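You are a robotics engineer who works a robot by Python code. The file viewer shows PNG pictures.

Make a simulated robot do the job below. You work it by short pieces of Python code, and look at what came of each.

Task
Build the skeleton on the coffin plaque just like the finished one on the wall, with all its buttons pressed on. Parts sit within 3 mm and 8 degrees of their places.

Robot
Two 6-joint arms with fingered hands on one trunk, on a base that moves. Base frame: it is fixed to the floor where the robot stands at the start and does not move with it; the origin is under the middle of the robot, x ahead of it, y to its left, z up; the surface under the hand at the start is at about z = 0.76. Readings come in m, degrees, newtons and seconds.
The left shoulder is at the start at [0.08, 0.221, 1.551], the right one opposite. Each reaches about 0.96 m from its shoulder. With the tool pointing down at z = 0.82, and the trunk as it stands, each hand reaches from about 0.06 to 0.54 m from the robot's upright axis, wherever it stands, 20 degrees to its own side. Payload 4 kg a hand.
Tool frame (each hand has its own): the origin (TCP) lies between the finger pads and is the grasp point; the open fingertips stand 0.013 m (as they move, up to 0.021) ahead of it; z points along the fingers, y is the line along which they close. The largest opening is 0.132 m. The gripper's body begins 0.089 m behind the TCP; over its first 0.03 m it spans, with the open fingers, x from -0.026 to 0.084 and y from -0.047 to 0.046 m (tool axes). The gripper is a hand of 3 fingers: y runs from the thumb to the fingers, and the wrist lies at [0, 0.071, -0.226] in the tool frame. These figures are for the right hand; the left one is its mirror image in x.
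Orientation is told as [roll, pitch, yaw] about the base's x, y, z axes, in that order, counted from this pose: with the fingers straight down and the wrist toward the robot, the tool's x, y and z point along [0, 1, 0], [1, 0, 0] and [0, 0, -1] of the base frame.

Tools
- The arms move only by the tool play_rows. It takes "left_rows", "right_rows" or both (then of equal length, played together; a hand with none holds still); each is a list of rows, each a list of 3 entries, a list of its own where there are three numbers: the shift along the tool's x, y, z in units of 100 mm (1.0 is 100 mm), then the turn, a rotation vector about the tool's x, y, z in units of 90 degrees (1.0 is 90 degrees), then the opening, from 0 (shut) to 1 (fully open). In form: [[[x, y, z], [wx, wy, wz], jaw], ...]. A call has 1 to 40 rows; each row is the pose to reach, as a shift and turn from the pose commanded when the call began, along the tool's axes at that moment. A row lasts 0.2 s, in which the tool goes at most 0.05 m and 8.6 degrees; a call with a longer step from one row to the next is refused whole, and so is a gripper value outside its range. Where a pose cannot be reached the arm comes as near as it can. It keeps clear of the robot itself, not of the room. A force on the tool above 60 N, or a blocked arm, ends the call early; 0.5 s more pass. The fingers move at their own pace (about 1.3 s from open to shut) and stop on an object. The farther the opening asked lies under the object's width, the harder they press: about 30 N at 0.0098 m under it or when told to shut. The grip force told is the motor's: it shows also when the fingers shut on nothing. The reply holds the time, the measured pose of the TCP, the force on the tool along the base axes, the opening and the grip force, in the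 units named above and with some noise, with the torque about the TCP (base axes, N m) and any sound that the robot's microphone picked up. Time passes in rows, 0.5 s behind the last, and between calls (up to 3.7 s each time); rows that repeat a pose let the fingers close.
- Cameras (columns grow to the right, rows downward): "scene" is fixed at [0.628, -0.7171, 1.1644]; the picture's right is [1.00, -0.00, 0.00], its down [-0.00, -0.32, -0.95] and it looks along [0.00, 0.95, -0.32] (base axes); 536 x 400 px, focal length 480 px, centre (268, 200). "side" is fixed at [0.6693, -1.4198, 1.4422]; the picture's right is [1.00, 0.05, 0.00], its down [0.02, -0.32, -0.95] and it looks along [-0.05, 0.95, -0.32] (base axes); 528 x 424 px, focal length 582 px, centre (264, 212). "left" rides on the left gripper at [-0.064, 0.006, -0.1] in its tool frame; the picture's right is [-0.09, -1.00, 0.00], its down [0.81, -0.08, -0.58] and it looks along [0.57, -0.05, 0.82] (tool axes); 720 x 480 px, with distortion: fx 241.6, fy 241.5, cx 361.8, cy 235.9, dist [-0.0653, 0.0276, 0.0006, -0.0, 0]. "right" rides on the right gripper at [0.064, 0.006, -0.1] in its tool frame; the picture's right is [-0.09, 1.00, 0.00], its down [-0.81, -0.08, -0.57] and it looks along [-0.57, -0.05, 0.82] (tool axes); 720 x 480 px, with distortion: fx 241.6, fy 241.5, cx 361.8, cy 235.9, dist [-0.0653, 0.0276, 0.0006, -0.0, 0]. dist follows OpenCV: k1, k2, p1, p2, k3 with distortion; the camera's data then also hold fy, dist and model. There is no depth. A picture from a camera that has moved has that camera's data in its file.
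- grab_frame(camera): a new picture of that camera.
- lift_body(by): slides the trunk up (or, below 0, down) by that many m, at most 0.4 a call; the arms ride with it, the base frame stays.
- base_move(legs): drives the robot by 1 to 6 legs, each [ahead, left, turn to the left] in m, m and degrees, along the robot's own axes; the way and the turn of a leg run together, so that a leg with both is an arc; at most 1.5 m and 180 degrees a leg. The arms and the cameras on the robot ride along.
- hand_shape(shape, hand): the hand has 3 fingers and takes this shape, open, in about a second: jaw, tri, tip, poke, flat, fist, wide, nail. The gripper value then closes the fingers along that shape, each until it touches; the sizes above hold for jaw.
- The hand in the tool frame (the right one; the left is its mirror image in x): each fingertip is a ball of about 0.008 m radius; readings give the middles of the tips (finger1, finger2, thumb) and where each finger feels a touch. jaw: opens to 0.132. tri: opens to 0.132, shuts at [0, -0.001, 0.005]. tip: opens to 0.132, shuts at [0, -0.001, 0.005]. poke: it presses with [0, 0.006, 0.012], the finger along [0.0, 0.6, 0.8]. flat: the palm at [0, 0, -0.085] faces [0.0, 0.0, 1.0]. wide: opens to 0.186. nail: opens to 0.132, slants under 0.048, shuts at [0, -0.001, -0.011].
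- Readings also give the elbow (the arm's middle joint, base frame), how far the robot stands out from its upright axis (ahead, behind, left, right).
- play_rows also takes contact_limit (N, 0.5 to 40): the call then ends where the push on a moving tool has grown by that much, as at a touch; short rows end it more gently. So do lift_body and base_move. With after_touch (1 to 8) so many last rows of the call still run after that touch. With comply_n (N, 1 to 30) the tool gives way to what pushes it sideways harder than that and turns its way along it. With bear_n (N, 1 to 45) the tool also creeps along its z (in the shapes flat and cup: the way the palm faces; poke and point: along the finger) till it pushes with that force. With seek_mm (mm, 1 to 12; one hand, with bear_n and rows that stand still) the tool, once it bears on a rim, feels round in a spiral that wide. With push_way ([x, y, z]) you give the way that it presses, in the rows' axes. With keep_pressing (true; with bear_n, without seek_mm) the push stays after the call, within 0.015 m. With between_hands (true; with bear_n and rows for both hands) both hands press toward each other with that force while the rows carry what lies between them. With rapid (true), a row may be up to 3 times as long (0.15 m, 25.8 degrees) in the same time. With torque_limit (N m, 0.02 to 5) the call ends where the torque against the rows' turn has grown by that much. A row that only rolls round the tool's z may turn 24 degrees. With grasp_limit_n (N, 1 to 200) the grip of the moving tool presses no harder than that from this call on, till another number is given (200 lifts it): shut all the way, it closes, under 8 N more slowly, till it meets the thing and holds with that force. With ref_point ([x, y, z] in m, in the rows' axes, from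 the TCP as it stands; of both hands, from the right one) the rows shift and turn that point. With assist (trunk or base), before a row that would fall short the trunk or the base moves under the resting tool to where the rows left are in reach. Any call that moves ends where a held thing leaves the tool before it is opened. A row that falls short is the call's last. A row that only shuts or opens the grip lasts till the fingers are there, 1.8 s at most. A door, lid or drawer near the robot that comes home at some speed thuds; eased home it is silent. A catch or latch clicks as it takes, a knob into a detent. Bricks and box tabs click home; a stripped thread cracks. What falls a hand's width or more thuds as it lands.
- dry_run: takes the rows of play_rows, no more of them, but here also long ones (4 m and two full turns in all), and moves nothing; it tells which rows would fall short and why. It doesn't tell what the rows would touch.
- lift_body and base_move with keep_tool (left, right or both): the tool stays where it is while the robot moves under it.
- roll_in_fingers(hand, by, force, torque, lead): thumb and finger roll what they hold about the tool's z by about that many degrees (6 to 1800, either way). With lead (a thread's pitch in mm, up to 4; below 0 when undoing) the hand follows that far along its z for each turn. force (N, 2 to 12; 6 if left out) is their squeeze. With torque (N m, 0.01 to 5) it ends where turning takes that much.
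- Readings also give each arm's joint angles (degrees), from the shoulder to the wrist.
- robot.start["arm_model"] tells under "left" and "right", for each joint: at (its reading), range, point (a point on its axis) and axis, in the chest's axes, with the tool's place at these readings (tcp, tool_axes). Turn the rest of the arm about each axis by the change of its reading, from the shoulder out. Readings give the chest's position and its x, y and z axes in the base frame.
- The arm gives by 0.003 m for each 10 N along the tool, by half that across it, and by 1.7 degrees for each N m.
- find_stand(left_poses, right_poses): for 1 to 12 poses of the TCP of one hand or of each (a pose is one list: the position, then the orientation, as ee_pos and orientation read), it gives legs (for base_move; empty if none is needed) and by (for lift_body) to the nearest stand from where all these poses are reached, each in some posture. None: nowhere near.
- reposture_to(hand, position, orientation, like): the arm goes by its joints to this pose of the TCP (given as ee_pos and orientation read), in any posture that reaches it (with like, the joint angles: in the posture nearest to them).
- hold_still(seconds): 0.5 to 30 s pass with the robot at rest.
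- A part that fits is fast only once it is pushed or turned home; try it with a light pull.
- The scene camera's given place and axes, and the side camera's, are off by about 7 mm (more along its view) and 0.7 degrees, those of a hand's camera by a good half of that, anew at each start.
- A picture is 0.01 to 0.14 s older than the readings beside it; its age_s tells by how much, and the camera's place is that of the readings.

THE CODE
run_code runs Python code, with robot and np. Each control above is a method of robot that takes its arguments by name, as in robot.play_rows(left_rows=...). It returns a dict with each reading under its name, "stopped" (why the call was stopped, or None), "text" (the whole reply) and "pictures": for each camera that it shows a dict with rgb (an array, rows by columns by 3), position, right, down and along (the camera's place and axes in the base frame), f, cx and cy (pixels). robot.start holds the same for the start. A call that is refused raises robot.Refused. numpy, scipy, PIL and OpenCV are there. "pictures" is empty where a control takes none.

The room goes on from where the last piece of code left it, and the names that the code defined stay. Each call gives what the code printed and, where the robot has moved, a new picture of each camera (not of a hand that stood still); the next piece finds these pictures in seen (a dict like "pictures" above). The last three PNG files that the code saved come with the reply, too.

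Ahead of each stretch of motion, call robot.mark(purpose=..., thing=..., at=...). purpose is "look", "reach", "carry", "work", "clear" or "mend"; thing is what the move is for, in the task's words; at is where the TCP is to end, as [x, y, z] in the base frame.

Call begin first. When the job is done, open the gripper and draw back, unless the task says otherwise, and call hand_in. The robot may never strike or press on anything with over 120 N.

Request:
begin()

```text
The code runs in /workdir/runs/start0.
t: 0.0
left_ee_pos: [0.37, 0.6868, 0.965]
left_orientation: [-0.2, 0.1, -0.1]
left_contact_force: [-0.6, 0.8, 0.6]
left_ft_torque: [-0.01, 0.0, 0.02]
left_opening: 0.1319
left_grasp_force: 0.0
left_shape: jaw
left_fingertips: [[-0.0123, 0.074, 0.0055], [0.0119, 0.0739, 0.0054], [-0.0001, -0.0756, 0.0035]]
left_joint angles: [52.5, 35.7, 0.0, 48.2, -32.3, -107.8, -55.9]
left_elbow: [0.2299, 0.4214, 1.2665]
right_ee_pos: [0.6194, -0.1337, 0.9655]
right_orientation: [0.0, 0.1, -0.1]
right_contact_force: [-1.3, 0.2, 0.2]
right_ft_torque: [0.02, -0.04, -0.03]
right_opening: 0.1319
right_grasp_force: 0.1
right_shape: jaw
right_fingertips: [[0.0122, 0.0738, 0.0049], [-0.0121, 0.0741, 0.0048], [-0.0002, -0.0746, 0.0038]]
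right_joint angles: [-8.0, 44.8, 0.0, 31.6, 5.7, -115.8, 8.7]
right_elbow: [0.3668, -0.1785, 1.3105]
trunk travel left (down, up): [-0.804, 0.036]
robot x, y, heading: [-0.0036, -0.0019, -0.2]
stands out: [0.751, 0.29, 0.741, 0.299]
chest position: [0.0037, 0.0027, 1.5504]
chest axes: [[1.0, 0.0, -0.003], [0.0, 1.0, -0.0015], [0.003, 0.0015, 1.0]]
at 0 s; pictures: scene, right, left, side
```

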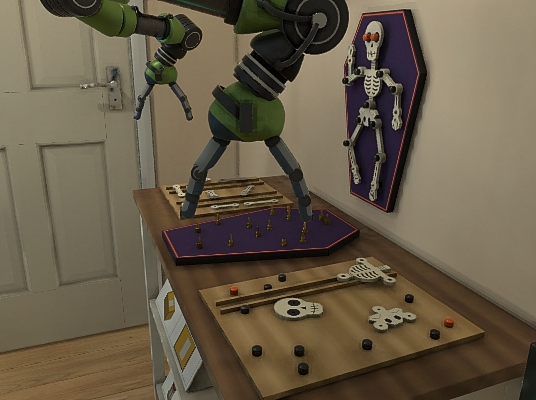

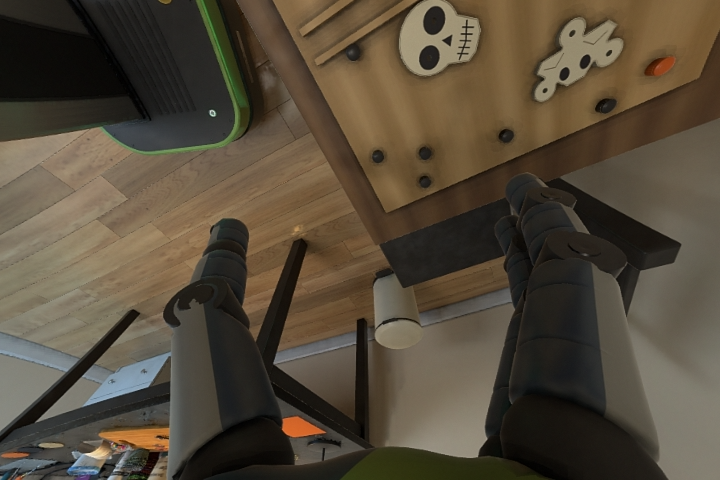

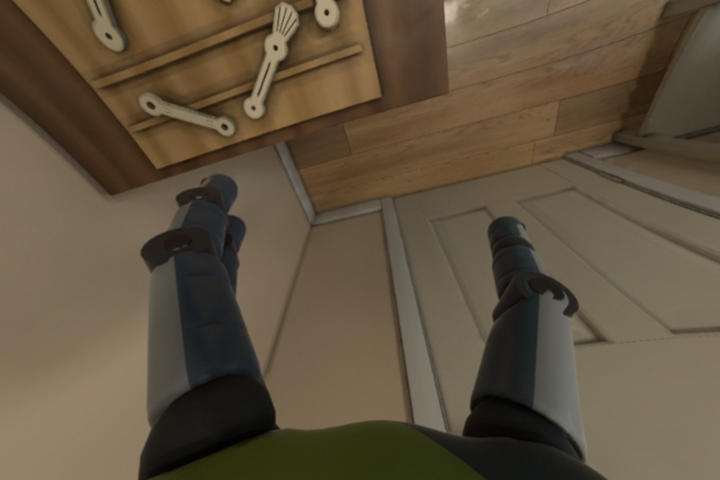

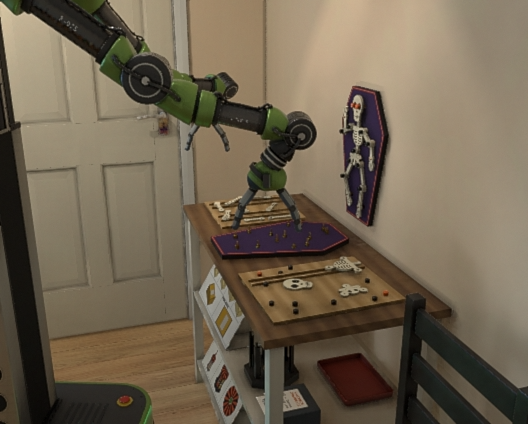

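```python
import numpy as np, cv2, json
from PIL import Image
print(robot.start.keys())
for k,v in robot.start['pictures'].items():
    print(k, {a:(b if a!='rgb' else b.shape) for a,b in v.items()})
print(robot.start['arm_model'])
def save(img,name,box=None,s=1):
    if box is not None:
        x0,y0,x1,y1=box
        img=img[y0:y1,x0:x1]
    if s!=1:
        img=cv2.resize(img,None,fx=s,fy=s,interpolation=cv2.INTER_CUBIC)
    Image.fromarray(np.ascontiguousarray(img).astype(np.uint8)).save(name)
P0=robot.start['pictures']
save(P0['scene']['rgb'],'a.png',(320,0,450,220),5)
save(P0['scene']['rgb'],'b.png',(140,160,500,400),4)
save(P0['side']['rgb'],'c.png',(170,70,450,340),4)
```

```text
dict_keys(['stopped', 'text', 't', 'left_ee_pos', 'left_orientation', 'left_contact_force', 'left_ft_torque', 'left_opening', 'left_grasp_force', 'left_shape', 'left_fingertips', 'left_joint angles', 'left_elbow', 'right_ee_pos', 'right_orientation', 'right_contact_force', 'right_ft_torque', 'right_opening', 'right_grasp_force', 'right_shape', 'right_fingertips', 'right_joint angles', 'right_elbow', 'trunk travel left (down, up)', 'robot x, y, heading', 'stands out', 'chest position', 'chest axes', 'pictures', 'arm_model'])
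scene {'position': array([ 0.628 , -0.7171,  1.1644]), 'right': array([ 1.    , -0.0041,  0.    ]), 'down': array([-0.0013, -0.3164, -0.9486]), 'along': array([ 0.0038,  0.9486, -0.3164]), 'f': 479.5, 'cx': 268.0, 'cy': 200.0, 'age_s': 0.103, 'rgb': (400, 536, 3)}
right {'position': array([ 0.6266, -0.0692,  1.0664]), 'right': array([ 0.9956, -0.0936, -0.0017]), 'down': array([-0.0755, -0.8136,  0.5764]), 'along': array([-0.0553, -0.5737, -0.8172]), 'f': 241.6, 'cx': 361.8, 'cy': 235.9, 'fy': 241.5, 'dist': array([-0.0653,  0.0276,  0.0006, -0.    ,  0.    ]), 'model': 'radial', 'age_s': 0.02, 'rgb': (480, 720, 3)}
left {'position': array([0.375 , 0.6239, 1.0674]), 'right': array([-0.9956, -0.0936,  0.0018]), 'down': array([-0.0756,  0.8148,  0.5748]), 'along': array([-0.0553,  0.5721, -0.8183]), 'f': 241.6, 'cx': 361.8, 'cy': 235.9, 'fy': 241.5, 'dist': array([-0.0653,  0.0276,  0.0006, -0.    ,  0.    ]), 'model': 'radial', 'age_s': 0.036, 'rgb': (480, 720, 3)}
side {'position': array([ 0.6693, -1.4198,  1.4422]), 'right': array([0.9988, 0.0495, 0.    ]), 'down': array([ 0.0159, -0.32  , -0.9473]), 'along': array([-0.0469,  0.9461, -0.3204]), 'f': 582.5, 'cx': 264.0, 'cy': 212.0, 'age_s': 0.059, 'rgb': (424, 528, 3)}
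{'left': {'at': [52.5, 35.66, 0.0, 48.2, -32.3, -107.81, -55.92], 'range': [[-107.0, 107.0], [-66.0, 124.0], [0.0, 0.0], [2.0, 147.0], [-164.0, 164.0], [-115.0, 115.0], [-172.0, 172.0]], 'point': [[0.075, 0.2183, 0.1043], [0.0753, 0.2185, 0.0007], [0.1155, 0.2706, -0.0905], [0.228, 0.4168, -0.2811], [0.2919, 0.5, -0.3302], [0.4328, 0.6834, -0.3544], [0.388, 0.6835, -0.4083]], 'axis': [[-0.003, -0.0015, 1.0], [0.7934, -0.6088, 0.0015], [0.0, 0.0, 0.0], [0.7934, -0.6088, 0.0015], [-0.6056, -0.789, 0.104], [0.6374, -0.5591, -0.5302], [0.6389, -0.0013, 0.7693]], 'slides': [False, False, False, False, False, False, False], 'tcp': [0.3632, 0.6839, -0.5804], 'tool_axes': [[-0.0003, 1.0, 0.0019], [1.0, 0.0003, 0.0051], [0.0051, 0.0019, -1.0]]}, 'right': {'at': [-8.05, 44.76, 0.0, 31.55, 5.75, -115.82, 8.68], 'range': [[-107.0, 107.0], [-66.0, 124.0], [0.0, 0.0], [2.0, 147.0], [-164.0, 164.0], [-115.0, 115.0], [-172.0, 172.0]], 'point': [[0.075, -0.2234, 0.1036], [0.0753, -0.2232, 0.0], [0.154, -0.212, -0.0796], [0.3642, -0.1821, -0.2386], [0.4607, -0.1684, -0.301], [0.6846, -0.1366, -0.3554], [0.6399, -0.1365, -0.4092]], 'axis': [[0.003, 0.0015, -1.0], [0.14, -0.9901, -0.0011], [0.0, 0.0, 0.0], [0.14, -0.9901, -0.0011], [0.9627, 0.1364, -0.2336], [0.1162, -0.9883, -0.0984], [-0.6392, 0.0015, -0.7691]], 'slides': [False, False, False, False, False, False, False], 'tcp': [0.615, -0.1362, -0.5813], 'tool_axes': [[-0.0001, 1.0, 0.002], [1.0, 0.0001, 0.0047], [0.0047, 0.002, -1.0]]}}
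at 0 s; pictures: a.png, b.png, c.png
```

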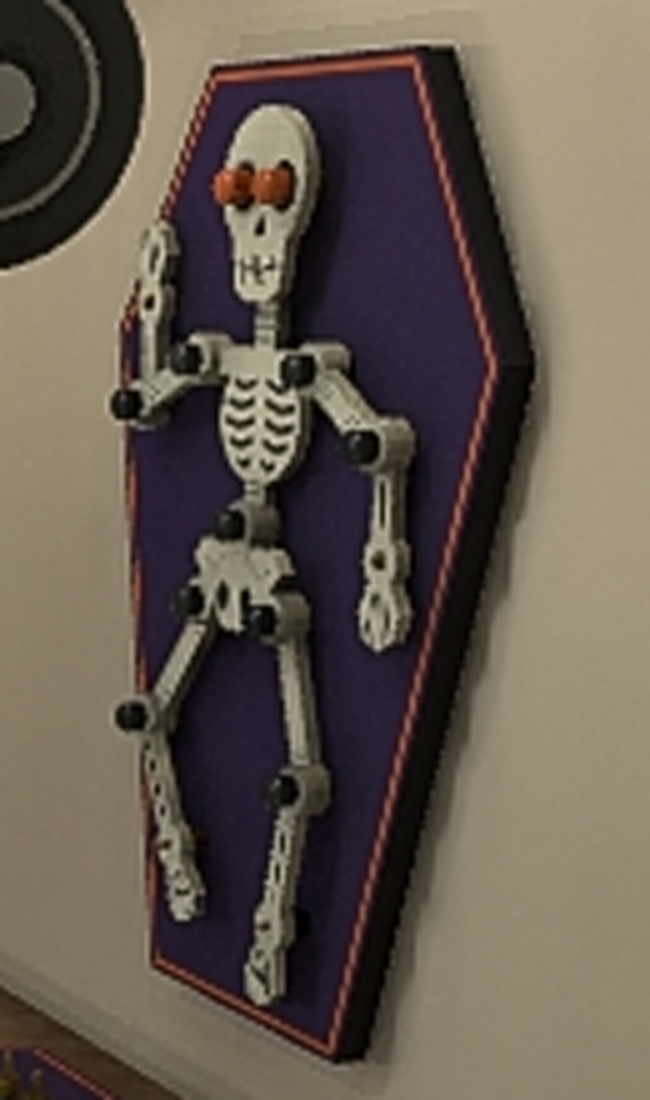

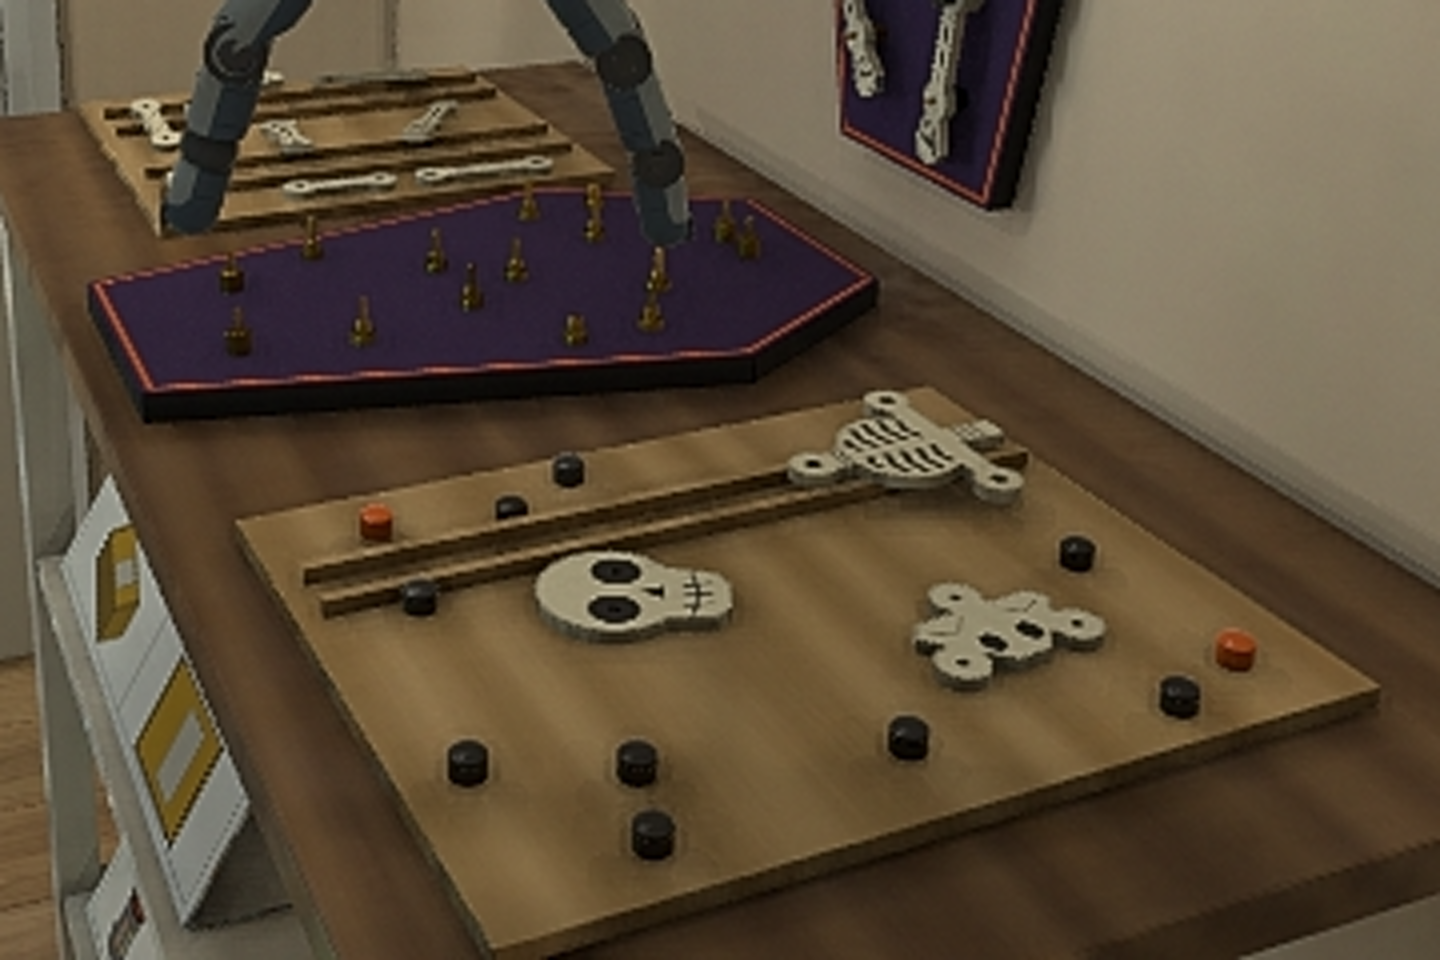

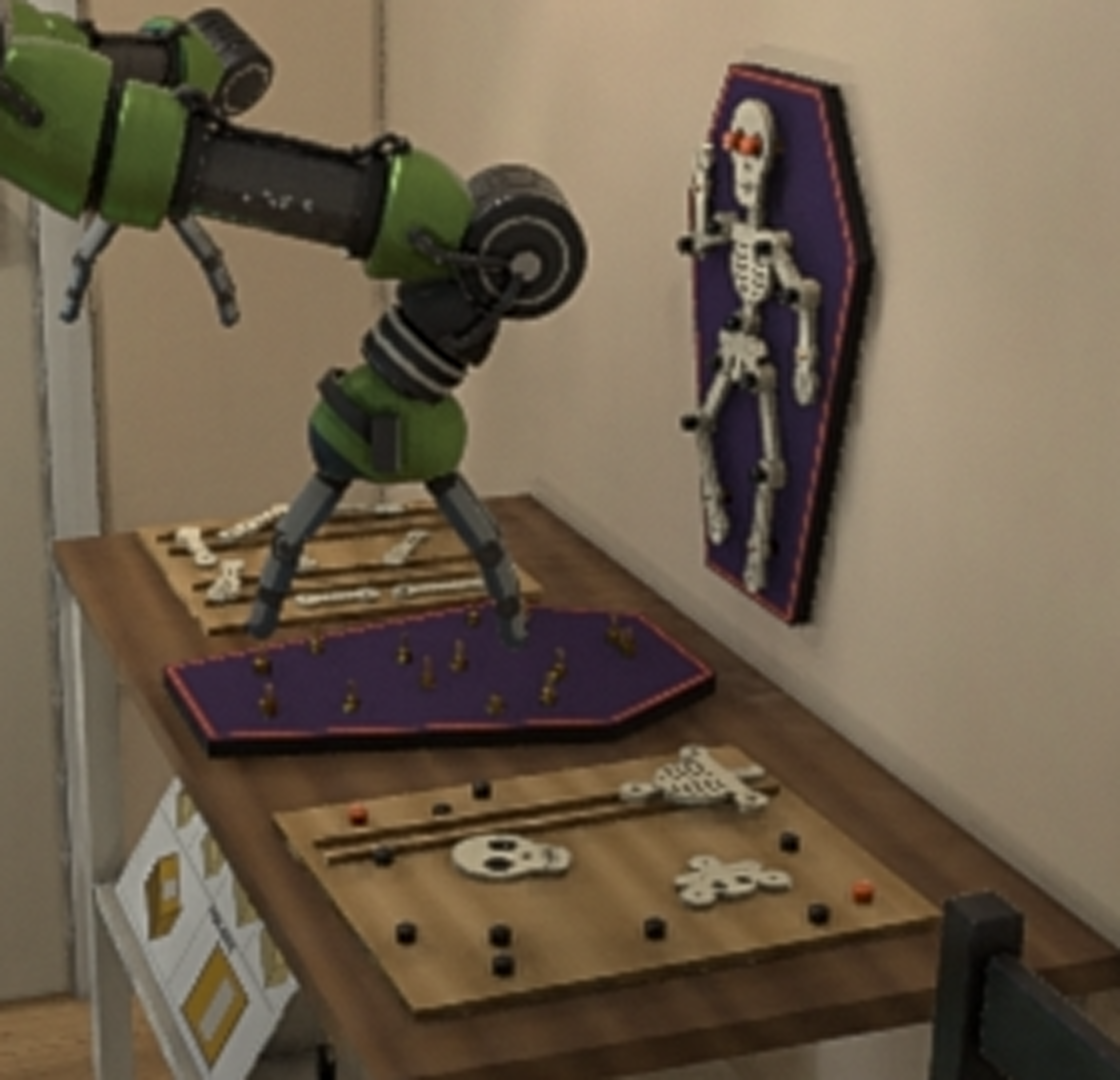

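```python
from scipy.spatial.transform import Rotation as Rot
def camR(c): return np.array([c['right'],c['down'],c['along']],float)
def Kof(c): return np.array([[c['f'],0,c['cx']],[0,c.get('fy',c['f']),c['cy']],[0,0,1.]])
def proj(c,P):
    P=np.asarray(P,float); sh=P.shape[:-1]
    q=(P.reshape(-1,3)-np.asarray(c['position']))@camR(c).T
    z=np.where(q[:,2]>1e-4,q[:,2],1e-4)
    x=q[:,0]/z; y=q[:,1]/z
    if 'dist' in c:
        k1,k2,p1,p2,k3=c['dist']; r2=x*x+y*y
        g=1+k1*r2+k2*r2*r2+k3*r2**3
        x,y=x*g+2*p1*x*y+p2*(r2+2*x*x), y*g+p1*(r2+2*y*y)+2*p2*x*y
    return np.stack([c['f']*x+c['cx'],c.get('fy',c['f'])*y+c['cy']],-1).reshape(sh+(2,))
def ray(c,uv):
    uv=np.asarray(uv,float).reshape(-1,1,2)
    d=np.asarray(c.get('dist',np.zeros(5)),float)
    n=cv2.undistortPointsIter(uv,Kof(c),d,None,None,(3,100,1e-10)).reshape(-1,2)
    r=np.c_[n,np.ones(len(n))]@camR(c)
    return r/np.linalg.norm(r,axis=1,keepdims=True)
def onz(c,uv,z):
    r=ray(c,uv); p=np.asarray(c['position'])
    return p+r*((z-p[2])/r[:,2])[:,None]
def tri(obs):
    A=np.zeros((3,3)); b=np.zeros(3)
    for c,uv in obs:
        r=ray(c,uv)[0]; M=np.eye(3)-np.outer(r,r); A+=M; b+=M@np.asarray(c['position'])
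    P=np.linalg.solve(A,b)
    return P,[np.round(proj(c,P)-uv,1) for c,uv in obs]
def topview(c,x0,x1,y0,y1,z,res=0.001,grid=0.05,img=None):
    # picture: up = +x, left = +y
    xs=np.arange(x1,x0,-res); ys=np.arange(y1,y0,-res)
    X,Y=np.meshgrid(xs,ys,indexing='ij')
    uv=proj(c,np.stack([X,Y,np.full_like(X,z)],-1)).astype(np.float32)
    im=cv2.remap(c['rgb'] if img is None else img,uv[...,0],uv[...,1],cv2.INTER_CUBIC)
    im=np.ascontiguousarray(im)
    if grid:
        for x in np.arange(np.ceil(x0/grid)*grid,x1,grid):
            r=int(round((x1-x)/res)); cv2.line(im,(0,r),(12,r),(0,255,255),1); cv2.putText(im,'%.3f'%x,(14,r+4),0,0.4,(0,255,255),1)
            for y in np.arange(np.ceil(y0/grid)*grid,y1,grid):
                cv2.drawMarker(im,(int(round((y1-y)/res)),r),(0,255,255),cv2.MARKER_CROSS,5,1)
        for y in np.arange(np.ceil(y0/grid)*grid,y1,grid):
            q=int(round((y1-y)/res)); cv2.line(im,(q,0),(q,12),(0,255,255),1); cv2.putText(im,'%.3f'%y,(q-18,24),0,0.4,(0,255,255),1)
    return im
save(topview(P0['scene'],0.3,1.05,-0.35,0.85,0.775,0.001),'a.png')
save(topview(P0['right'],0.4,1.05,-0.35,0.1,0.77,0.0007),'b.png')
save(topview(P0['left'],0.2,0.8,0.4,0.9,0.77,0.0007),'c.png')
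```

```text
at 0 s; pictures: a.png, b.png, c.png
```

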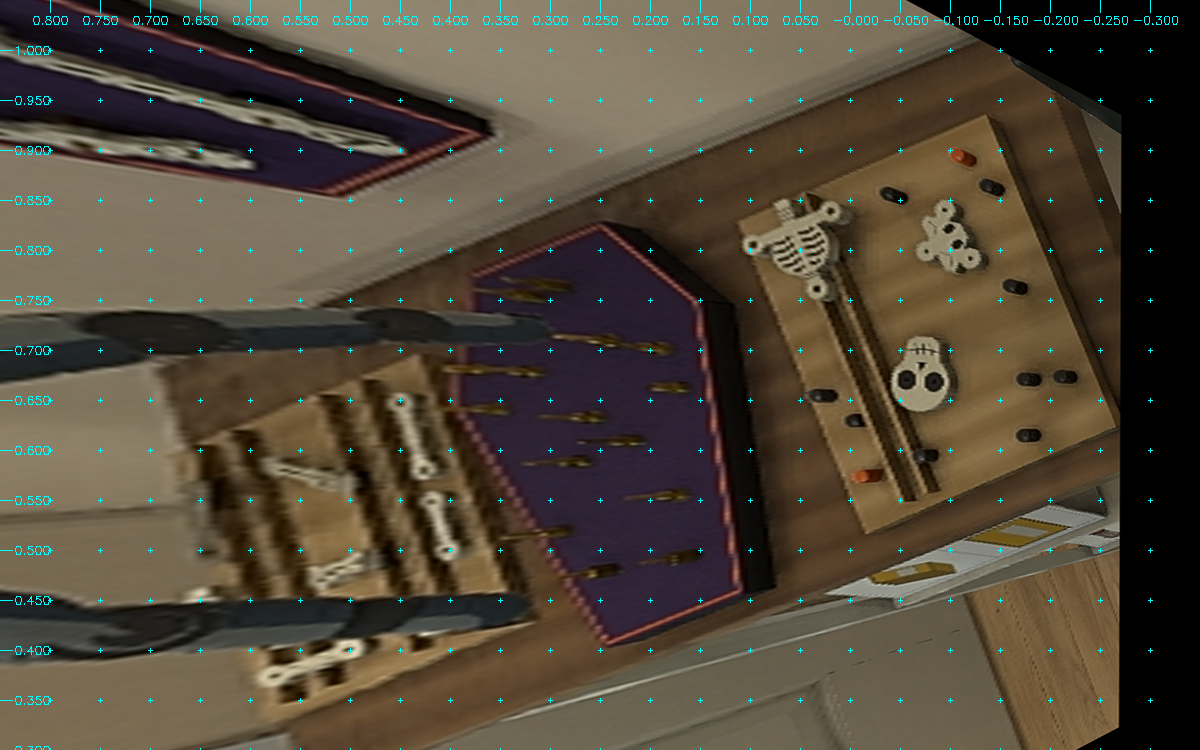

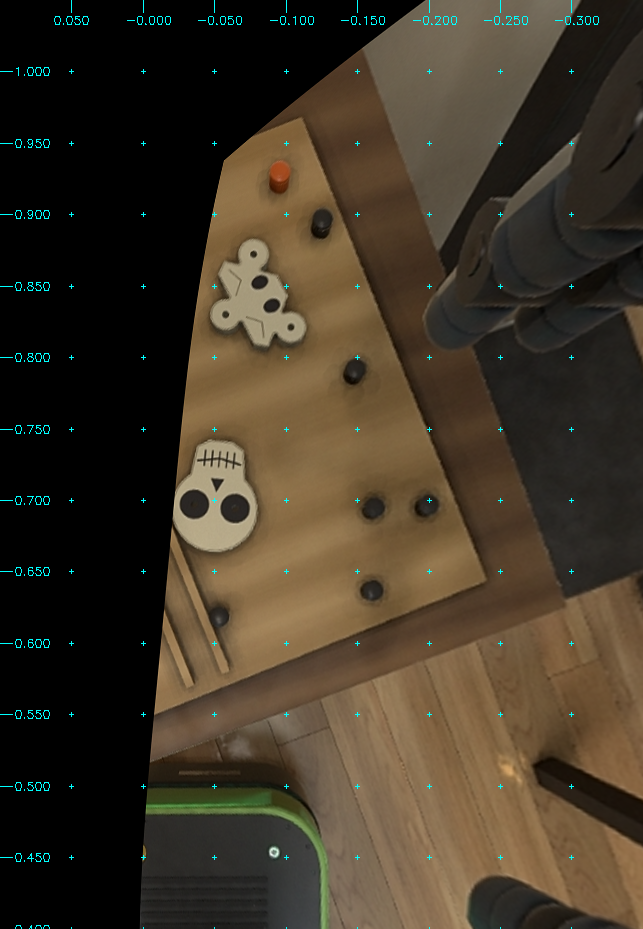

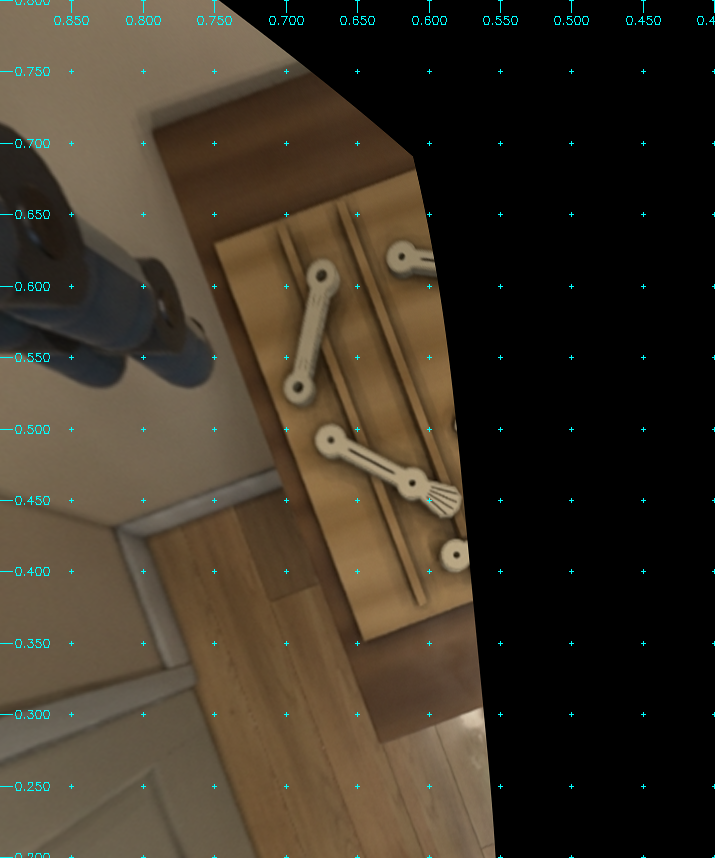

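```python
S,R0,L0,D=P0['scene'],P0['right'],P0['left'],P0['side']
pts={'skull eye':[(S,(294.0,312.2)),(R0,(429.5,57.5))],
'skull eye2':[(S,(294.0,302.8)),(R0,(434,20))],
'tray corner':[(S,(263.5,397.5)),(R0,(386,212))],
'tray corner2':[(S,(484.5,332.0)),(R0,(698,77))],
'orange':[(S,(449,320.5)),(R0,(662,66))],
'blk':[(S,(303.3,366)),(R0,(425,182))],
'plq corner':[(S,(176,258.5)),(D,(222.5,255))],
'plq corner2':[(S,(162.5,231)),(D,(211.3,237.2))],
'plq corner3':[(S,(359,231.3)),(D,(348.5,238))],
'wall top':[(S,(403.7,9.5)),(D,(375.5,91.2))],
'wall top2':[(S,(362.7,13)),(D,(352.5,86.3))],
'wall bot':[(S,(387.3,212)),(D,(368,226))],
'wall bot2':[(S,(350.3,193)),(D,(346.5,211.3))],
}
for k,o in pts.items():
    print(k,*tri(o))
```

```text
skull eye [ 0.68310859 -0.06528116  0.76644587] [array([ 7.8, -1.9]), array([-12.6,   2.4])]
skull eye2 [ 0.68514966 -0.03642895  0.76634508] [array([ 7.8, -2.1]), array([-14.1,   3.5])]
tray corner [ 0.63469689 -0.24637003  0.75836178] [array([ 8.5, -0.5]), array([-7. ,  0.6])]
tray corner2 [ 0.95488816 -0.11148057  0.76669915] [array([ 5.2, -5.4]), array([-21.4,   4.3])]
orange [ 0.90769936 -0.09581958  0.77563113] [array([ 5.3, -5. ]), array([-19.4,   4.3])]
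blk [ 0.68594435 -0.19930868  0.76906416] [array([ 8.1, -1.8]), array([-8.4,  0.5])]
plq corner [ 0.51042926 -0.15653844  0.90205606] [array([-1.6, -2.6]), array([0.8, 1.4])]
plq corner2 [ 0.46321082 -0.01280918  0.88612704] [array([-0.9, -4.8]), array([0.5, 2.9])]
plq corner3 [0.85373862 0.35618582 0.74139755] [array([ 1.1, -5.8]), array([-0.9,  4.3])]
wall top [0.91572309 0.36060014 1.2256779 ] [array([-0.4, -0.3]), array([0.3, 0.2])]
wall top2 [0.85885872 0.5025136  1.22479391] [array([0.4, 0.3]), array([-0.3, -0.2])]
wall bot [0.91855638 0.36765046 0.78319191] [array([-0.1, -4.5]), array([-0. ,  3.3])]
wall bot2 [0.87545686 0.63878726 0.74329399] [array([-0.6, -3.1]), array([0.4, 2.5])]
at 0 s; pictures: none, as the robot has not moved
```

```python
AM=robot.start['arm_model']
B0=np.array([[0,1,0],[1,0,0],[0,0,-1.]]).T  # columns tool axes
def rpy2R(o): return Rot.from_euler('xyz',o,degrees=True).as_matrix()@B0
def R2rpy(R): return Rot.from_matrix(R@B0.T).as_euler('xyz',degrees=True)
def rodr(a,t):
    a=np.asarray(a,float); a=a/np.linalg.norm(a); K=np.array([[0,-a[2],a[1]],[a[2],0,-a[0]],[-a[1],a[0],0]])
    return np.eye(3)+np.sin(t)*K+(1-np.cos(t))*K@K
JI=[0,1,3,4,5,6]
def fk(h,q):
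    m=AM[h]; R=np.eye(3); t=np.zeros(3); ax=[];pt=[]
    for k,i in enumerate(JI):
        a=np.array(m['axis'][i]); p=np.array(m['point'][i])
        ax.append(R@a/np.linalg.norm(a)); pt.append(R@p+t)
        Ri=rodr(a,np.radians(q[k]-m['at'][i])); ti=p-Ri@p
        t=R@ti+t; R=R@Ri
    return R@np.array(m['tcp'])+t, R@np.array(m['tool_axes']).T, np.array(ax), np.array(pt)
def ik(h,p,R,q0,it=60):
    q=np.array(q0,float)
    for _ in range(it):
        pp,RR,ax,pt=fk(h,q)
        e=np.r_[p-pp,0.3*Rot.from_matrix(R@RR.T).as_rotvec()]
        if np.linalg.norm(e)<1e-4: return q,True
        J=np.r_[np.cross(ax,pp-pt).T,0.3*ax.T]
        dq=J.T@np.linalg.solve(J@J.T+1e-4*np.eye(6),e)
        dq*=min(1,0.4/np.abs(dq).max()); q+=np.degrees(dq)
    return q,False
def lim(h): return np.array([AM[h]['range'][i] for i in JI])
def margin(h,q): L=lim(h); return np.min(np.minimum(q-L[:,0],L[:,1]-q))
def yawR(y): return rpy2R([0,0,y])
# chest-frame scan: stand facing the table, advance adv, trunk down dn
def scan(h,u,v,z,adv,dn):
    p=np.array([u-adv,v,z-(1.55-dn)]); out=[]
    for sgn in (1,-1):
        q=np.array([0,30,60,0,-100,0.]); res=[]
        for y in np.arange(0,sgn*200,sgn*20):
            q2,ok=ik(h,p,yawR(y),q)
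            if ok: q=q2
            res.append((y,ok and margin(h,q2)>0))
        out+=res
    d=dict(out); return ''.join('#' if d[y] else '.' for y in range(-180,181,20))
for adv,dn in [(0.1,0.1),(0.1,0.2),(0.1,0.3),(0.1,0.4),(0.15,0.3)]:
    print('adv',adv,'down',dn,'  yaw -180..180 step 20')
    for h,u,v in [('right',0.55,-0.42),('right',0.83,-0.42),('right',0.8,-0.2),('right',0.82,0),('right',0.65,0),('right',0.53,0.03),('left',0.53,-0.03),('left',0.75,-0.1),('left',0.75,0.1),('left',0.8,0.43),('left',0.55,0.43),('left',0.55,0.2)]:
        print('  ',h.ljust(5),u,v,'\t',scan(h,u,v,0.78,adv,dn),scan(h,u,v,0.86,adv,dn))
print(onz(R0,[[250,110],[240,135],[200,148],[130,152]],0.25))
```

```text
adv 0.1 down 0.1   yaw -180..180 step 20
   right 0.55 -0.42 	 #######...#######.. #####......######..
   right 0.83 -0.42 	 ................... #...............#..
   right 0.8 -0.2 	 .#...............#. .####.........####.
   right 0.82 0 	 ................... ..#................
   right 0.65 0 	 ..######......##### ..#######....######
   right 0.53 0.03 	 ...#######..####### ...#####......#####
   left  0.53 -0.03 	 #######..########.. #####......#####...
   left  0.75 -0.1 	 ................... ##............###..
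   left  0.75 0.1 	 ###...........####. ######......######.
   left  0.8 0.43 	 ................... ..##.............##
   left  0.55 0.43 	 ..########..####### ..######......#####
   left  0.55 0.2 	 .######....#######. .#####.......#####.
adv 0.1 down 0.2   yaw -180..180 step 20
   right 0.55 -0.42 	 #####.......#####.. ####........#####..
   right 0.83 -0.42 	 ##..............#.. ###...........###..
   right 0.8 -0.2 	 .####.........####. .######.....######.
   right 0.82 0 	 ..##.............## ..###...........###
   right 0.65 0 	 ..######.....###### ..#####........####
   right 0.53 0.03 	 ...#####.......#### ...####.........###
   left  0.53 -0.03 	 ####.......#####... ###.........####...
   left  0.75 -0.1 	 ##............###.. ####........#####..
   left  0.75 0.1 	 ######.....#######. ######......######.
   left  0.8 0.43 	 ..###...........### ..####.........####
   left  0.55 0.43 	 ..######......##### ..#####........####
   left  0.55 0.2 	 .#####.......#####. .####.........####.
adv 0.1 down 0.3   yaw -180..180 step 20
   right 0.55 -0.42 	 ####.........####.. ###...........###..
   right 0.83 -0.42 	 ####..........###.. #####........####..
   right 0.8 -0.2 	 .######.....######. .#####.......#####.
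   right 0.82 0 	 ..####.........#### ..#####.......#####
   right 0.65 0 	 ..#####........#### ..####..........###
   right 0.53 0.03 	 ...####.........### ...###...........##
   left  0.53 -0.03 	 ###.........####... ##...........###...
   left  0.75 -0.1 	 ####........#####.. #####......######..
   left  0.75 0.1 	 ######......######. #####........#####.
   left  0.8 0.43 	 ..#####.......##### ..######.....######
   left  0.55 0.43 	 ..####..........### ..####..........###
   left  0.55 0.2 	 .####.........####. .###...........###.
adv 0.1 down 0.4   yaw -180..180 step 20
   right 0.55 -0.42 	 ##............###.. ...............#...
   right 0.83 -0.42 	 #####.......#####.. ######......#####..
   right 0.8 -0.2 	 .#####........####. .####.........####.
   right 0.82 0 	 ..#####.......##### ..#####.......#####
   right 0.65 0 	 ..####..........### ..###............##
   right 0.53 0.03 	 ...###...........## ...#..............#
   left  0.53 -0.03 	 ##...........###... #..............#...
   left  0.75 -0.1 	 #####......######.. ####........#####..
   left  0.75 0.1 	 ####.........####.. ####..........###..
   left  0.8 0.43 	 ..######.....###### ..####.........####
   left  0.55 0.43 	 ..###............## ...#..............#
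   left  0.55 0.2 	 .##............###. ...................
adv 0.15 down 0.3   yaw -180..180 step 20
   right 0.55 -0.42 	 ###..........####.. ##............##...
   right 0.83 -0.42 	 ######.....######.. #####.......#####..
   right 0.8 -0.2 	 .#####.......#####. .####.........####.
   right 0.82 0 	 ..######.....###### ..#####............
   right 0.65 0 	 ..#####........#### ..####..........###
   right 0.53 0.03 	 ...####.........### ...###...........##
   left  0.53 -0.03 	 ###.........####... ##...........###...
   left  0.75 -0.1 	 #####......######.. ####........#####..
   left  0.75 0.1 	 #####........####.. ####..........###..
   left  0.8 0.43 	 ..######.....###### ..#####.......#####
   left  0.55 0.43 	 ...###..........### ...###...........##
   left  0.55 0.2 	 .###..........####. .###...........###.
[[ 0.27238155 -0.13670911  0.25      ]
 [ 0.21399887 -0.20487271  0.25      ]
 [ 0.06169253 -0.22999493  0.25      ]
 [-0.18791114 -0.21710372  0.25      ]]
at 0 s; pictures: none, as the robot has not moved
```

```python
def avg(cam,n=6):
    rs=[robot.grab_frame(camera=cam) for _ in range(n)]
    cs=[r['pictures'][cam] for r in rs]
    c=dict(cs[-1]); c['rgb']=np.clip(np.mean([x['rgb'].astype(float) for x in cs],0)+0.5,0,255).astype(np.uint8)
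    return c,rs
Sa,rs=avg('scene',10)
print(rs[0].keys()); print(rs[0]['text'])
Ra,rs=avg('right',5)
for r in rs:
    c=r['pictures']['right']; print(r.get('t'),r.get('right_ee_pos'),r.get('right_orientation'),c['position'],c['along'],c['right'])
La,rs=avg('left',5)
def enh(im,g=0.7): return (255*(im/255.)**g).astype(np.uint8)
save(enh(Sa['rgb']),'a.png',(335,15,415,120),11)
save(enh(Sa['rgb']),'b.png',(335,100,415,205),11)
save(enh(Sa['rgb']),'c.png',(180,195,340,260),9)
```

```text
dict_keys(['stopped', 'text', 'taken', 'pictures'])
taken
None None None [ 0.6266 -0.0692  1.0664] [-0.0553 -0.5737 -0.8172] [ 0.9956 -0.0936 -0.0017]
None None None [ 0.6266 -0.0692  1.0664] [-0.0553 -0.5737 -0.8172] [ 0.9956 -0.0936 -0.0017]
None None None [ 0.6266 -0.0692  1.0664] [-0.0553 -0.5737 -0.8172] [ 0.9956 -0.0936 -0.0017]
None None None [ 0.6266 -0.0692  1.0664] [-0.0553 -0.5737 -0.8172] [ 0.9956 -0.0936 -0.0017]
None None None [ 0.6266 -0.0692  1.0664] [-0.0553 -0.5737 -0.8172] [ 0.9956 -0.0936 -0.0017]
at 0 s; pictures: a.png, b.png, c.png
```

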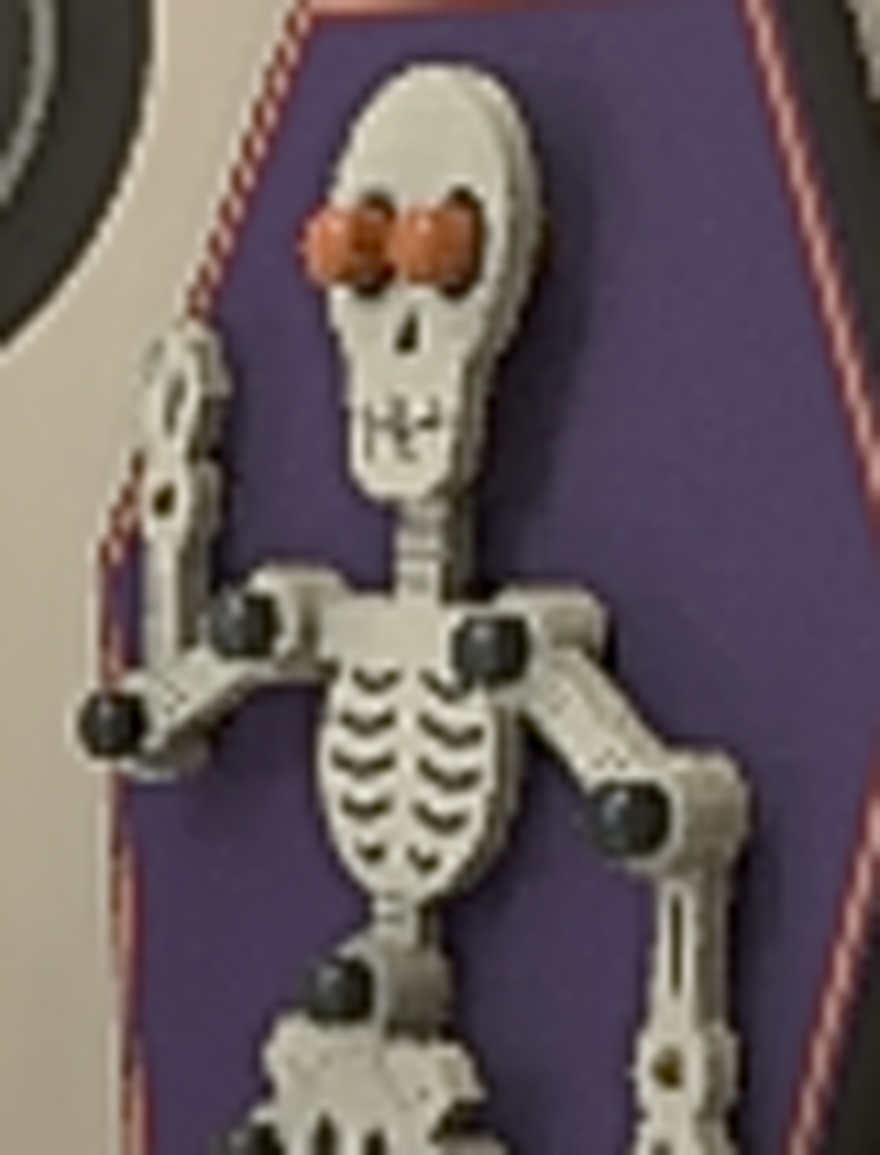

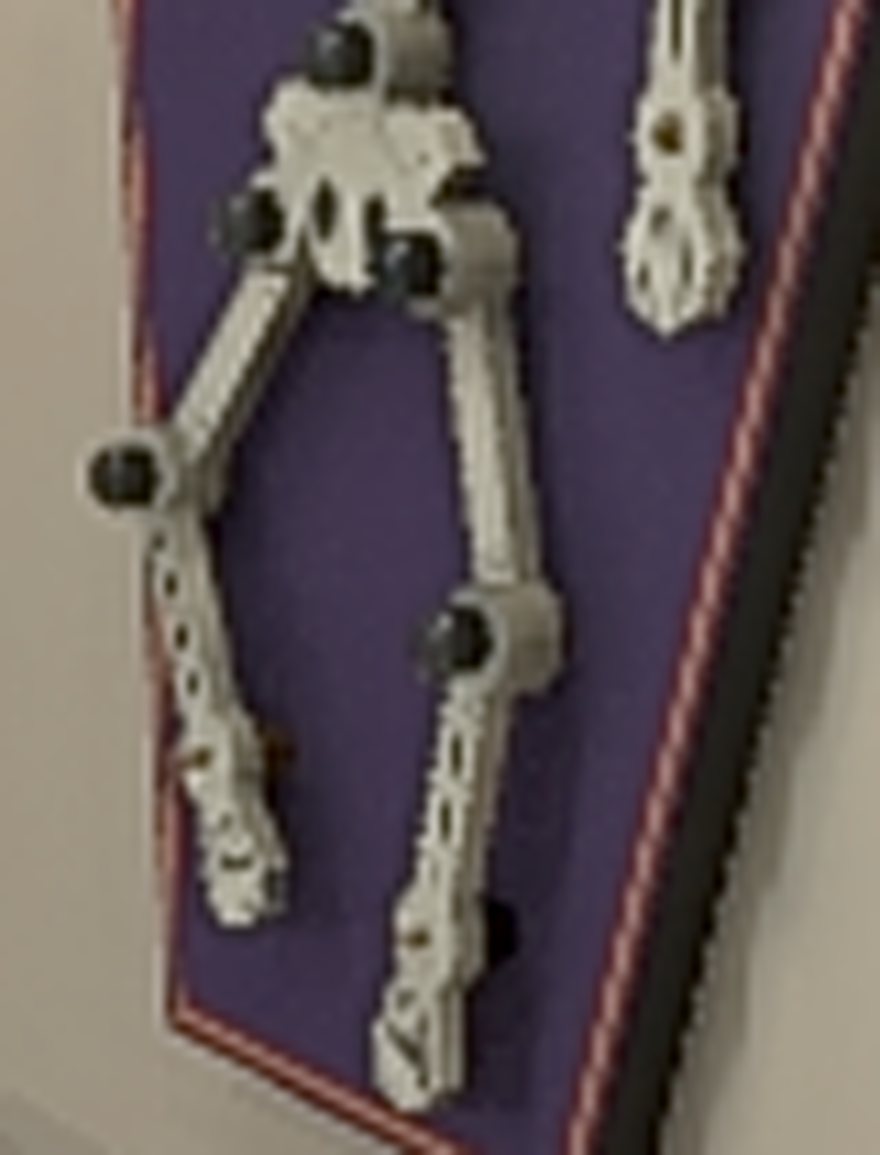

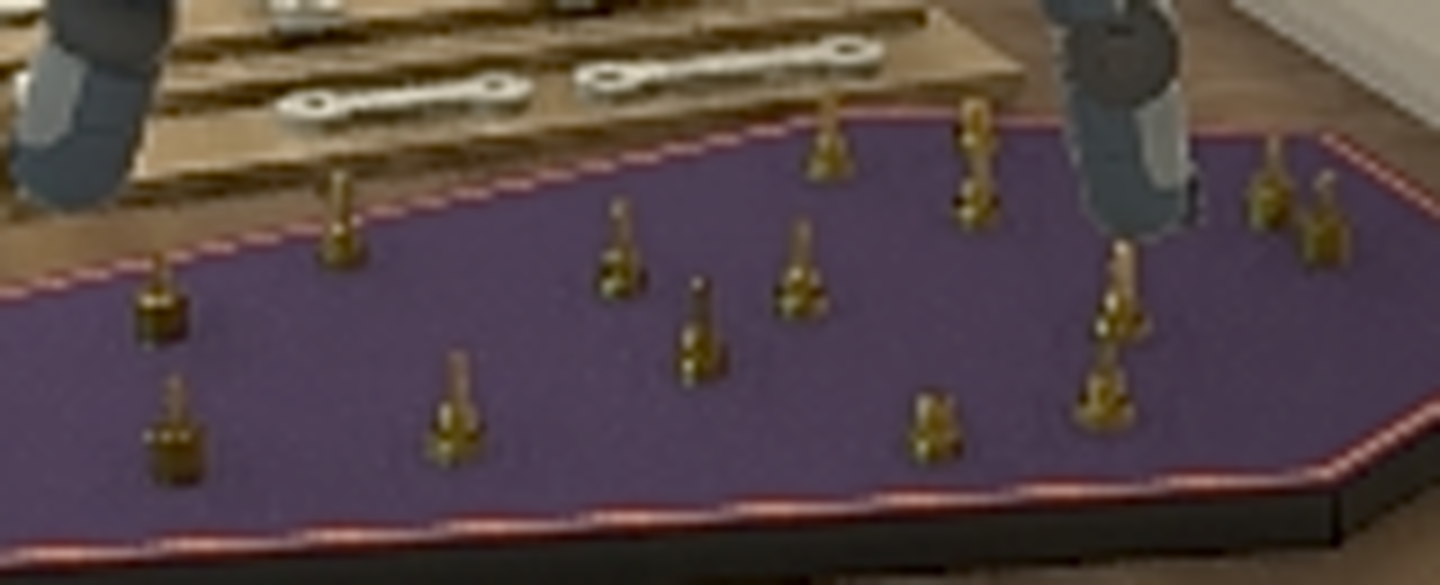

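```python
from scipy.spatial.transform import Slerp
TH=20.4
RT=Rot.from_euler('z',TH,degrees=True).as_matrix()
def T2B(p): return np.asarray(p,float)@RT.T
def B2T(p): return np.asarray(p,float)@RT
def RotT(yaw,tilt_u=0,tilt_v=0):
    # yaw in the table frame; tilt_u leans the fingers toward the wall, tilt_v toward the left
    return RT@Rot.from_euler('y',-tilt_u,degrees=True).as_matrix()@Rot.from_euler('x',tilt_v,degrees=True).as_matrix()@yawR(yaw)
ST={'r':robot.start}
LOG=[]   # every hand picture with its readings
def note_reply(r,tag=''):
    ST['r']=r
    for h in ('left','right'):
        if h in r.get('pictures',{}):
            LOG.append(dict(h=h,tag=tag,cam=r['pictures'][h],p=np.array(r[h+'_ee_pos']),R=rpy2R(r[h+'_orientation']),op=r[h+'_opening'],tips=r[h+'_fingertips'],t=r['t']))
    return r
def pose(h): r=ST['r']; return np.array(r[h+'_ee_pos'],float), rpy2R(r[h+'_orientation'])
def joints(h): return np.array([ST['r'][h+'_joint angles'][i] for i in JI],float)
def chest(): r=ST['r']; return np.array(r['chest position'],float), np.array(r['chest axes'],float).T
def brief(r,h=None):
    for hh in ([h] if h else ['left','right']):
        p=np.array(r[hh+'_ee_pos']); o=R2rpy(RT.T@rpy2R(r[hh+'_orientation']))
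        print(hh,'T',np.round(B2T(p),4),'rpyT',np.round(o,1),'F',r[hh+'_contact_force'],'op',r[hh+'_opening'],'grip',r[hh+'_grasp_force'],'q',np.round([r[hh+'_joint angles'][i] for i in JI]).astype(int))
    print('t',r['t'],'stopped:',r['stopped'])
robot.mark(purpose='reach',thing='coffin plaque and the parts beside it',at=[0.74,0.14,0.965])
r=note_reply(robot.base_move(legs=[[0.12,0.021,20.4]]),'base')
print(r['text'])
```

```text
t: 2.0
left_ee_pos: [0.2193, 0.8153, 0.9645]
left_orientation: [-0.2, 0.2, 20.6]
left_contact_force: [0.1, -0.3, -0.6]
left_ft_torque: [-0.01, -0.02, 0.02]
left_opening: 0.1319
left_grasp_force: 0.0
left_shape: jaw
left_fingertips: [[-0.0123, 0.074, 0.0055], [0.0119, 0.0739, 0.0054], [-0.0001, -0.0756, 0.0035]]
left_joint angles: [52.5, 35.8, 0.0, 48.0, -32.3, -107.8, -55.9]
left_elbow: [0.1844, 0.5176, 1.2699]
right_ee_pos: [0.7429, 0.1365, 0.9666]
right_orientation: [-0.2, 0.2, 20.7]
right_contact_force: [0.3, -0.4, 0.6]
right_ft_torque: [0.02, 0.02, -0.02]
right_opening: 0.1319
right_grasp_force: 0.0
right_shape: jaw
right_fingertips: [[0.0122, 0.0738, 0.0049], [-0.0121, 0.0741, 0.0048], [-0.0002, -0.0746, 0.0038]]
right_joint angles: [-8.1, 45.1, 0.0, 30.9, 5.7, -115.6, 8.7]
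right_elbow: [0.5228, 0.0027, 1.3124]
trunk travel left (down, up): [-0.804, 0.036]
robot x, y, heading: [0.1143, 0.0398, 20.6]
stands out: [0.753, 0.29, 0.742, 0.298]
chest position: [0.1184, 0.048, 1.552]
chest axes: [[0.9364, 0.351, -0.0041], [-0.351, 0.9364, -0.0024], [0.003, 0.0037, 1.0]]
at 2 s; pictures: scene, right, left, side
```

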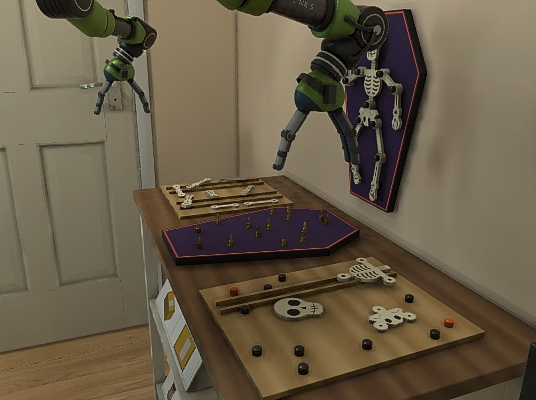

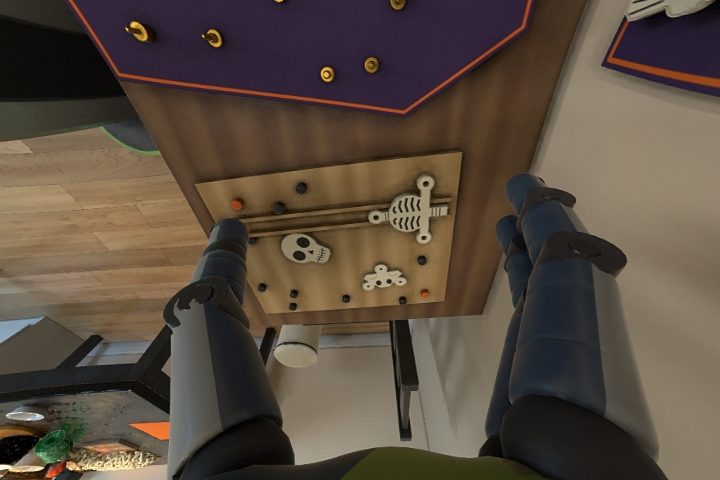

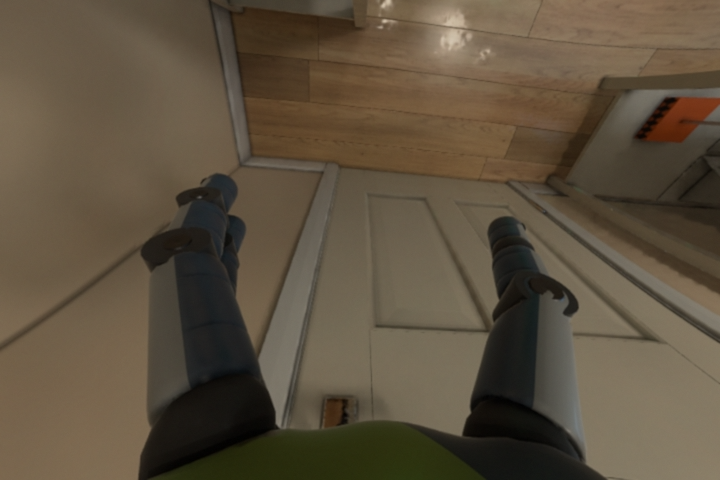

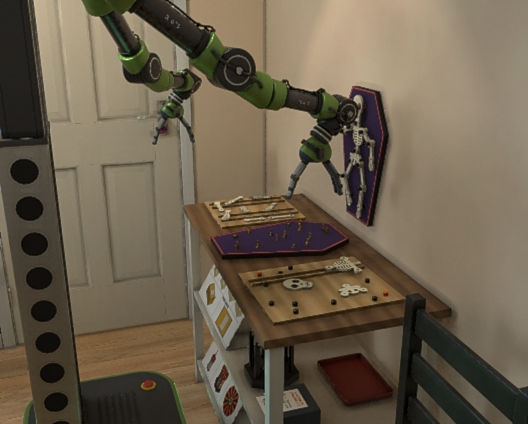

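```python
R1=r['pictures']['right']
for rr in (robot.start,r):
  for h in ('left','right'):
    c=rr['pictures'][h]; p=np.array(rr[h+'_ee_pos']); R=rpy2R(rr[h+'_orientation'])
    print(h,rr[h+'_ee_pos'],rr[h+'_orientation'],np.round(R.T@(c['position']-p),4),np.round(camR(c)@R,4).tolist())
pts={'tray corner':[(R1,(265.5,313)),(R0,(386,212))],
'tray corner2':[(R1,(444,301.5)),(R0,(698,77))],
'orange':[(R1,(425.3,293.3)),(R0,(662,66))],
'blk':[(R1,(293.5,306)),(R0,(425,182))],
'skull eye':[(R1,(299.3,255.3)),(R0,(429.5,57.5))],
'plq c':[(R1,(117,77)),(S,(176,258.5))],
'plq c2':[(R1,(405.5,115)),(S,(328,248.5))],
'wall bot':[(R1,(603,64)),(S,(387.3,212))],
}
for k,o in pts.items():
    P,e=tri(o); print(k,np.round(B2T(P),4),e)

def smooth_path(wps,vmax=0.035,wmax=7.0,blend=0.35,minrows=2,rollfast=False):
    # wps: list of (p,R,jaw); first = where the tool is. Gives row poses on a rounded, eased path
    L=[]
    for a,b in zip(wps[:-1],wps[1:]):
        d=np.linalg.norm(b[0]-a[0])/vmax; w=np.degrees(Rot.from_matrix(a[1].T@b[1]).magnitude())/wmax
        L.append(max(d,w,1e-3))
    S=np.r_[0,np.cumsum(L)]
    Ps=np.array([w[0] for w in wps]); Js=np.array([w[2] for w in wps]); sl=Slerp(S,Rot.from_matrix([w[1] for w in wps]))
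    def lin(s):
        s=min(max(s,0),S[-1]); return np.array([np.interp(s,S,Ps[:,i]) for i in range(3)]),sl(s),np.interp(s,S,Js)
    def at(s):
        for i in range(1,len(S)-1):
            b=min(blend*L[i-1],blend*L[i],2.0)
            if abs(s-S[i])<b:
                t=(s-S[i]+b)/(2*b); a0=lin(S[i]-b+t*b); a1=lin(S[i]+t*b)
                return a0[0]*(1-t)+a1[0]*t, a0[1]*Rot.from_rotvec(t*(a0[1].inv()*a1[1]).as_rotvec()), a0[2]*(1-t)+a1[2]*t
        return lin(s)
    tot=S[-1]; ramp=min(2.0,max(tot,1.0)); n=max(minrows,int(np.ceil(tot+ramp)))
    tt=np.linspace(0,n,n*20+1); v=np.minimum(1,np.minimum(tt,n-tt)/min(ramp,n/2)); s=np.cumsum(v); s=s/s[-1]*tot
    out=[]
    for k in range(1,n+1):
        p,R,j=at(s[k*20]); out.append((p,R.as_matrix(),j))
    return out
def to_rows(p0,R0_,poses):
    rows=[]; prev=np.zeros(3)
    for p,R,j in poses:
        rv=Rot.from_matrix(R0_.T@R).as_rotvec(); a=np.linalg.norm(rv)
        if a>1e-6:
            alt=rv*(a-2*np.pi)/a
            if np.linalg.norm(alt-prev)<np.linalg.norm(rv-prev): rv=alt
        prev=rv
        rows.append([(R0_.T@(p-p0)*10).tolist(),(np.degrees(rv)/90).tolist(),float(np.clip(j,0,1))])
    return rows
def check(h,poses,q0=None,dz=0,verbose=True):
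    cp,cR=chest(); cp=cp+[0,0,dz]; q=joints(h) if q0 is None else np.array(q0,float); worst=1e9; jump=0; bad=0
    for p,R,j in poses:
        q2,ok=ik(h,cR.T@(p-cp),cR.T@R,q); bad+=not ok
        jump=max(jump,np.abs(q2-q).max()); q=q2; worst=min(worst,margin(h,q))
    if verbose: print(h,'rows',len(poses),'unreached',bad,'margin %.1f'%worst,'max joint step %.0f'%jump,'end q',np.round(q).astype(int))
    return q,worst,bad,jump
pR,RR=pose('right'); pL,RL=pose('left')
tR=(T2B([0.76,-0.01,1.15]),RotT(90,35),1.0)
tL=(T2B([0.66,0.35,1.14]),RotT(-100),1.0)
pathR=smooth_path([(pR,RR,1.0),(T2B([0.75,-0.08,1.02]),RotT(40,20),1.0),tR]); check('right',pathR)
pathL=smooth_path([(pL,RL,1.0),(T2B([0.57,0.55,1.0]),RotT(-60),1.0),tL]); check('left',pathL)
print(robot.dry_run(right_rows=to_rows(pR,RR,pathR))['text'])
print(robot.dry_run(left_rows=to_rows(pL,RL,pathL))['text'])
```

```text
Traceback (most recent call last):
  File "code7", line 2, in <module>
    R1=r['pictures']['right']
       ~~~~~~~~~~~~~^^^^^^^^^
KeyError: 'right'
at 2 s; pictures: none, as the robot has not moved
```

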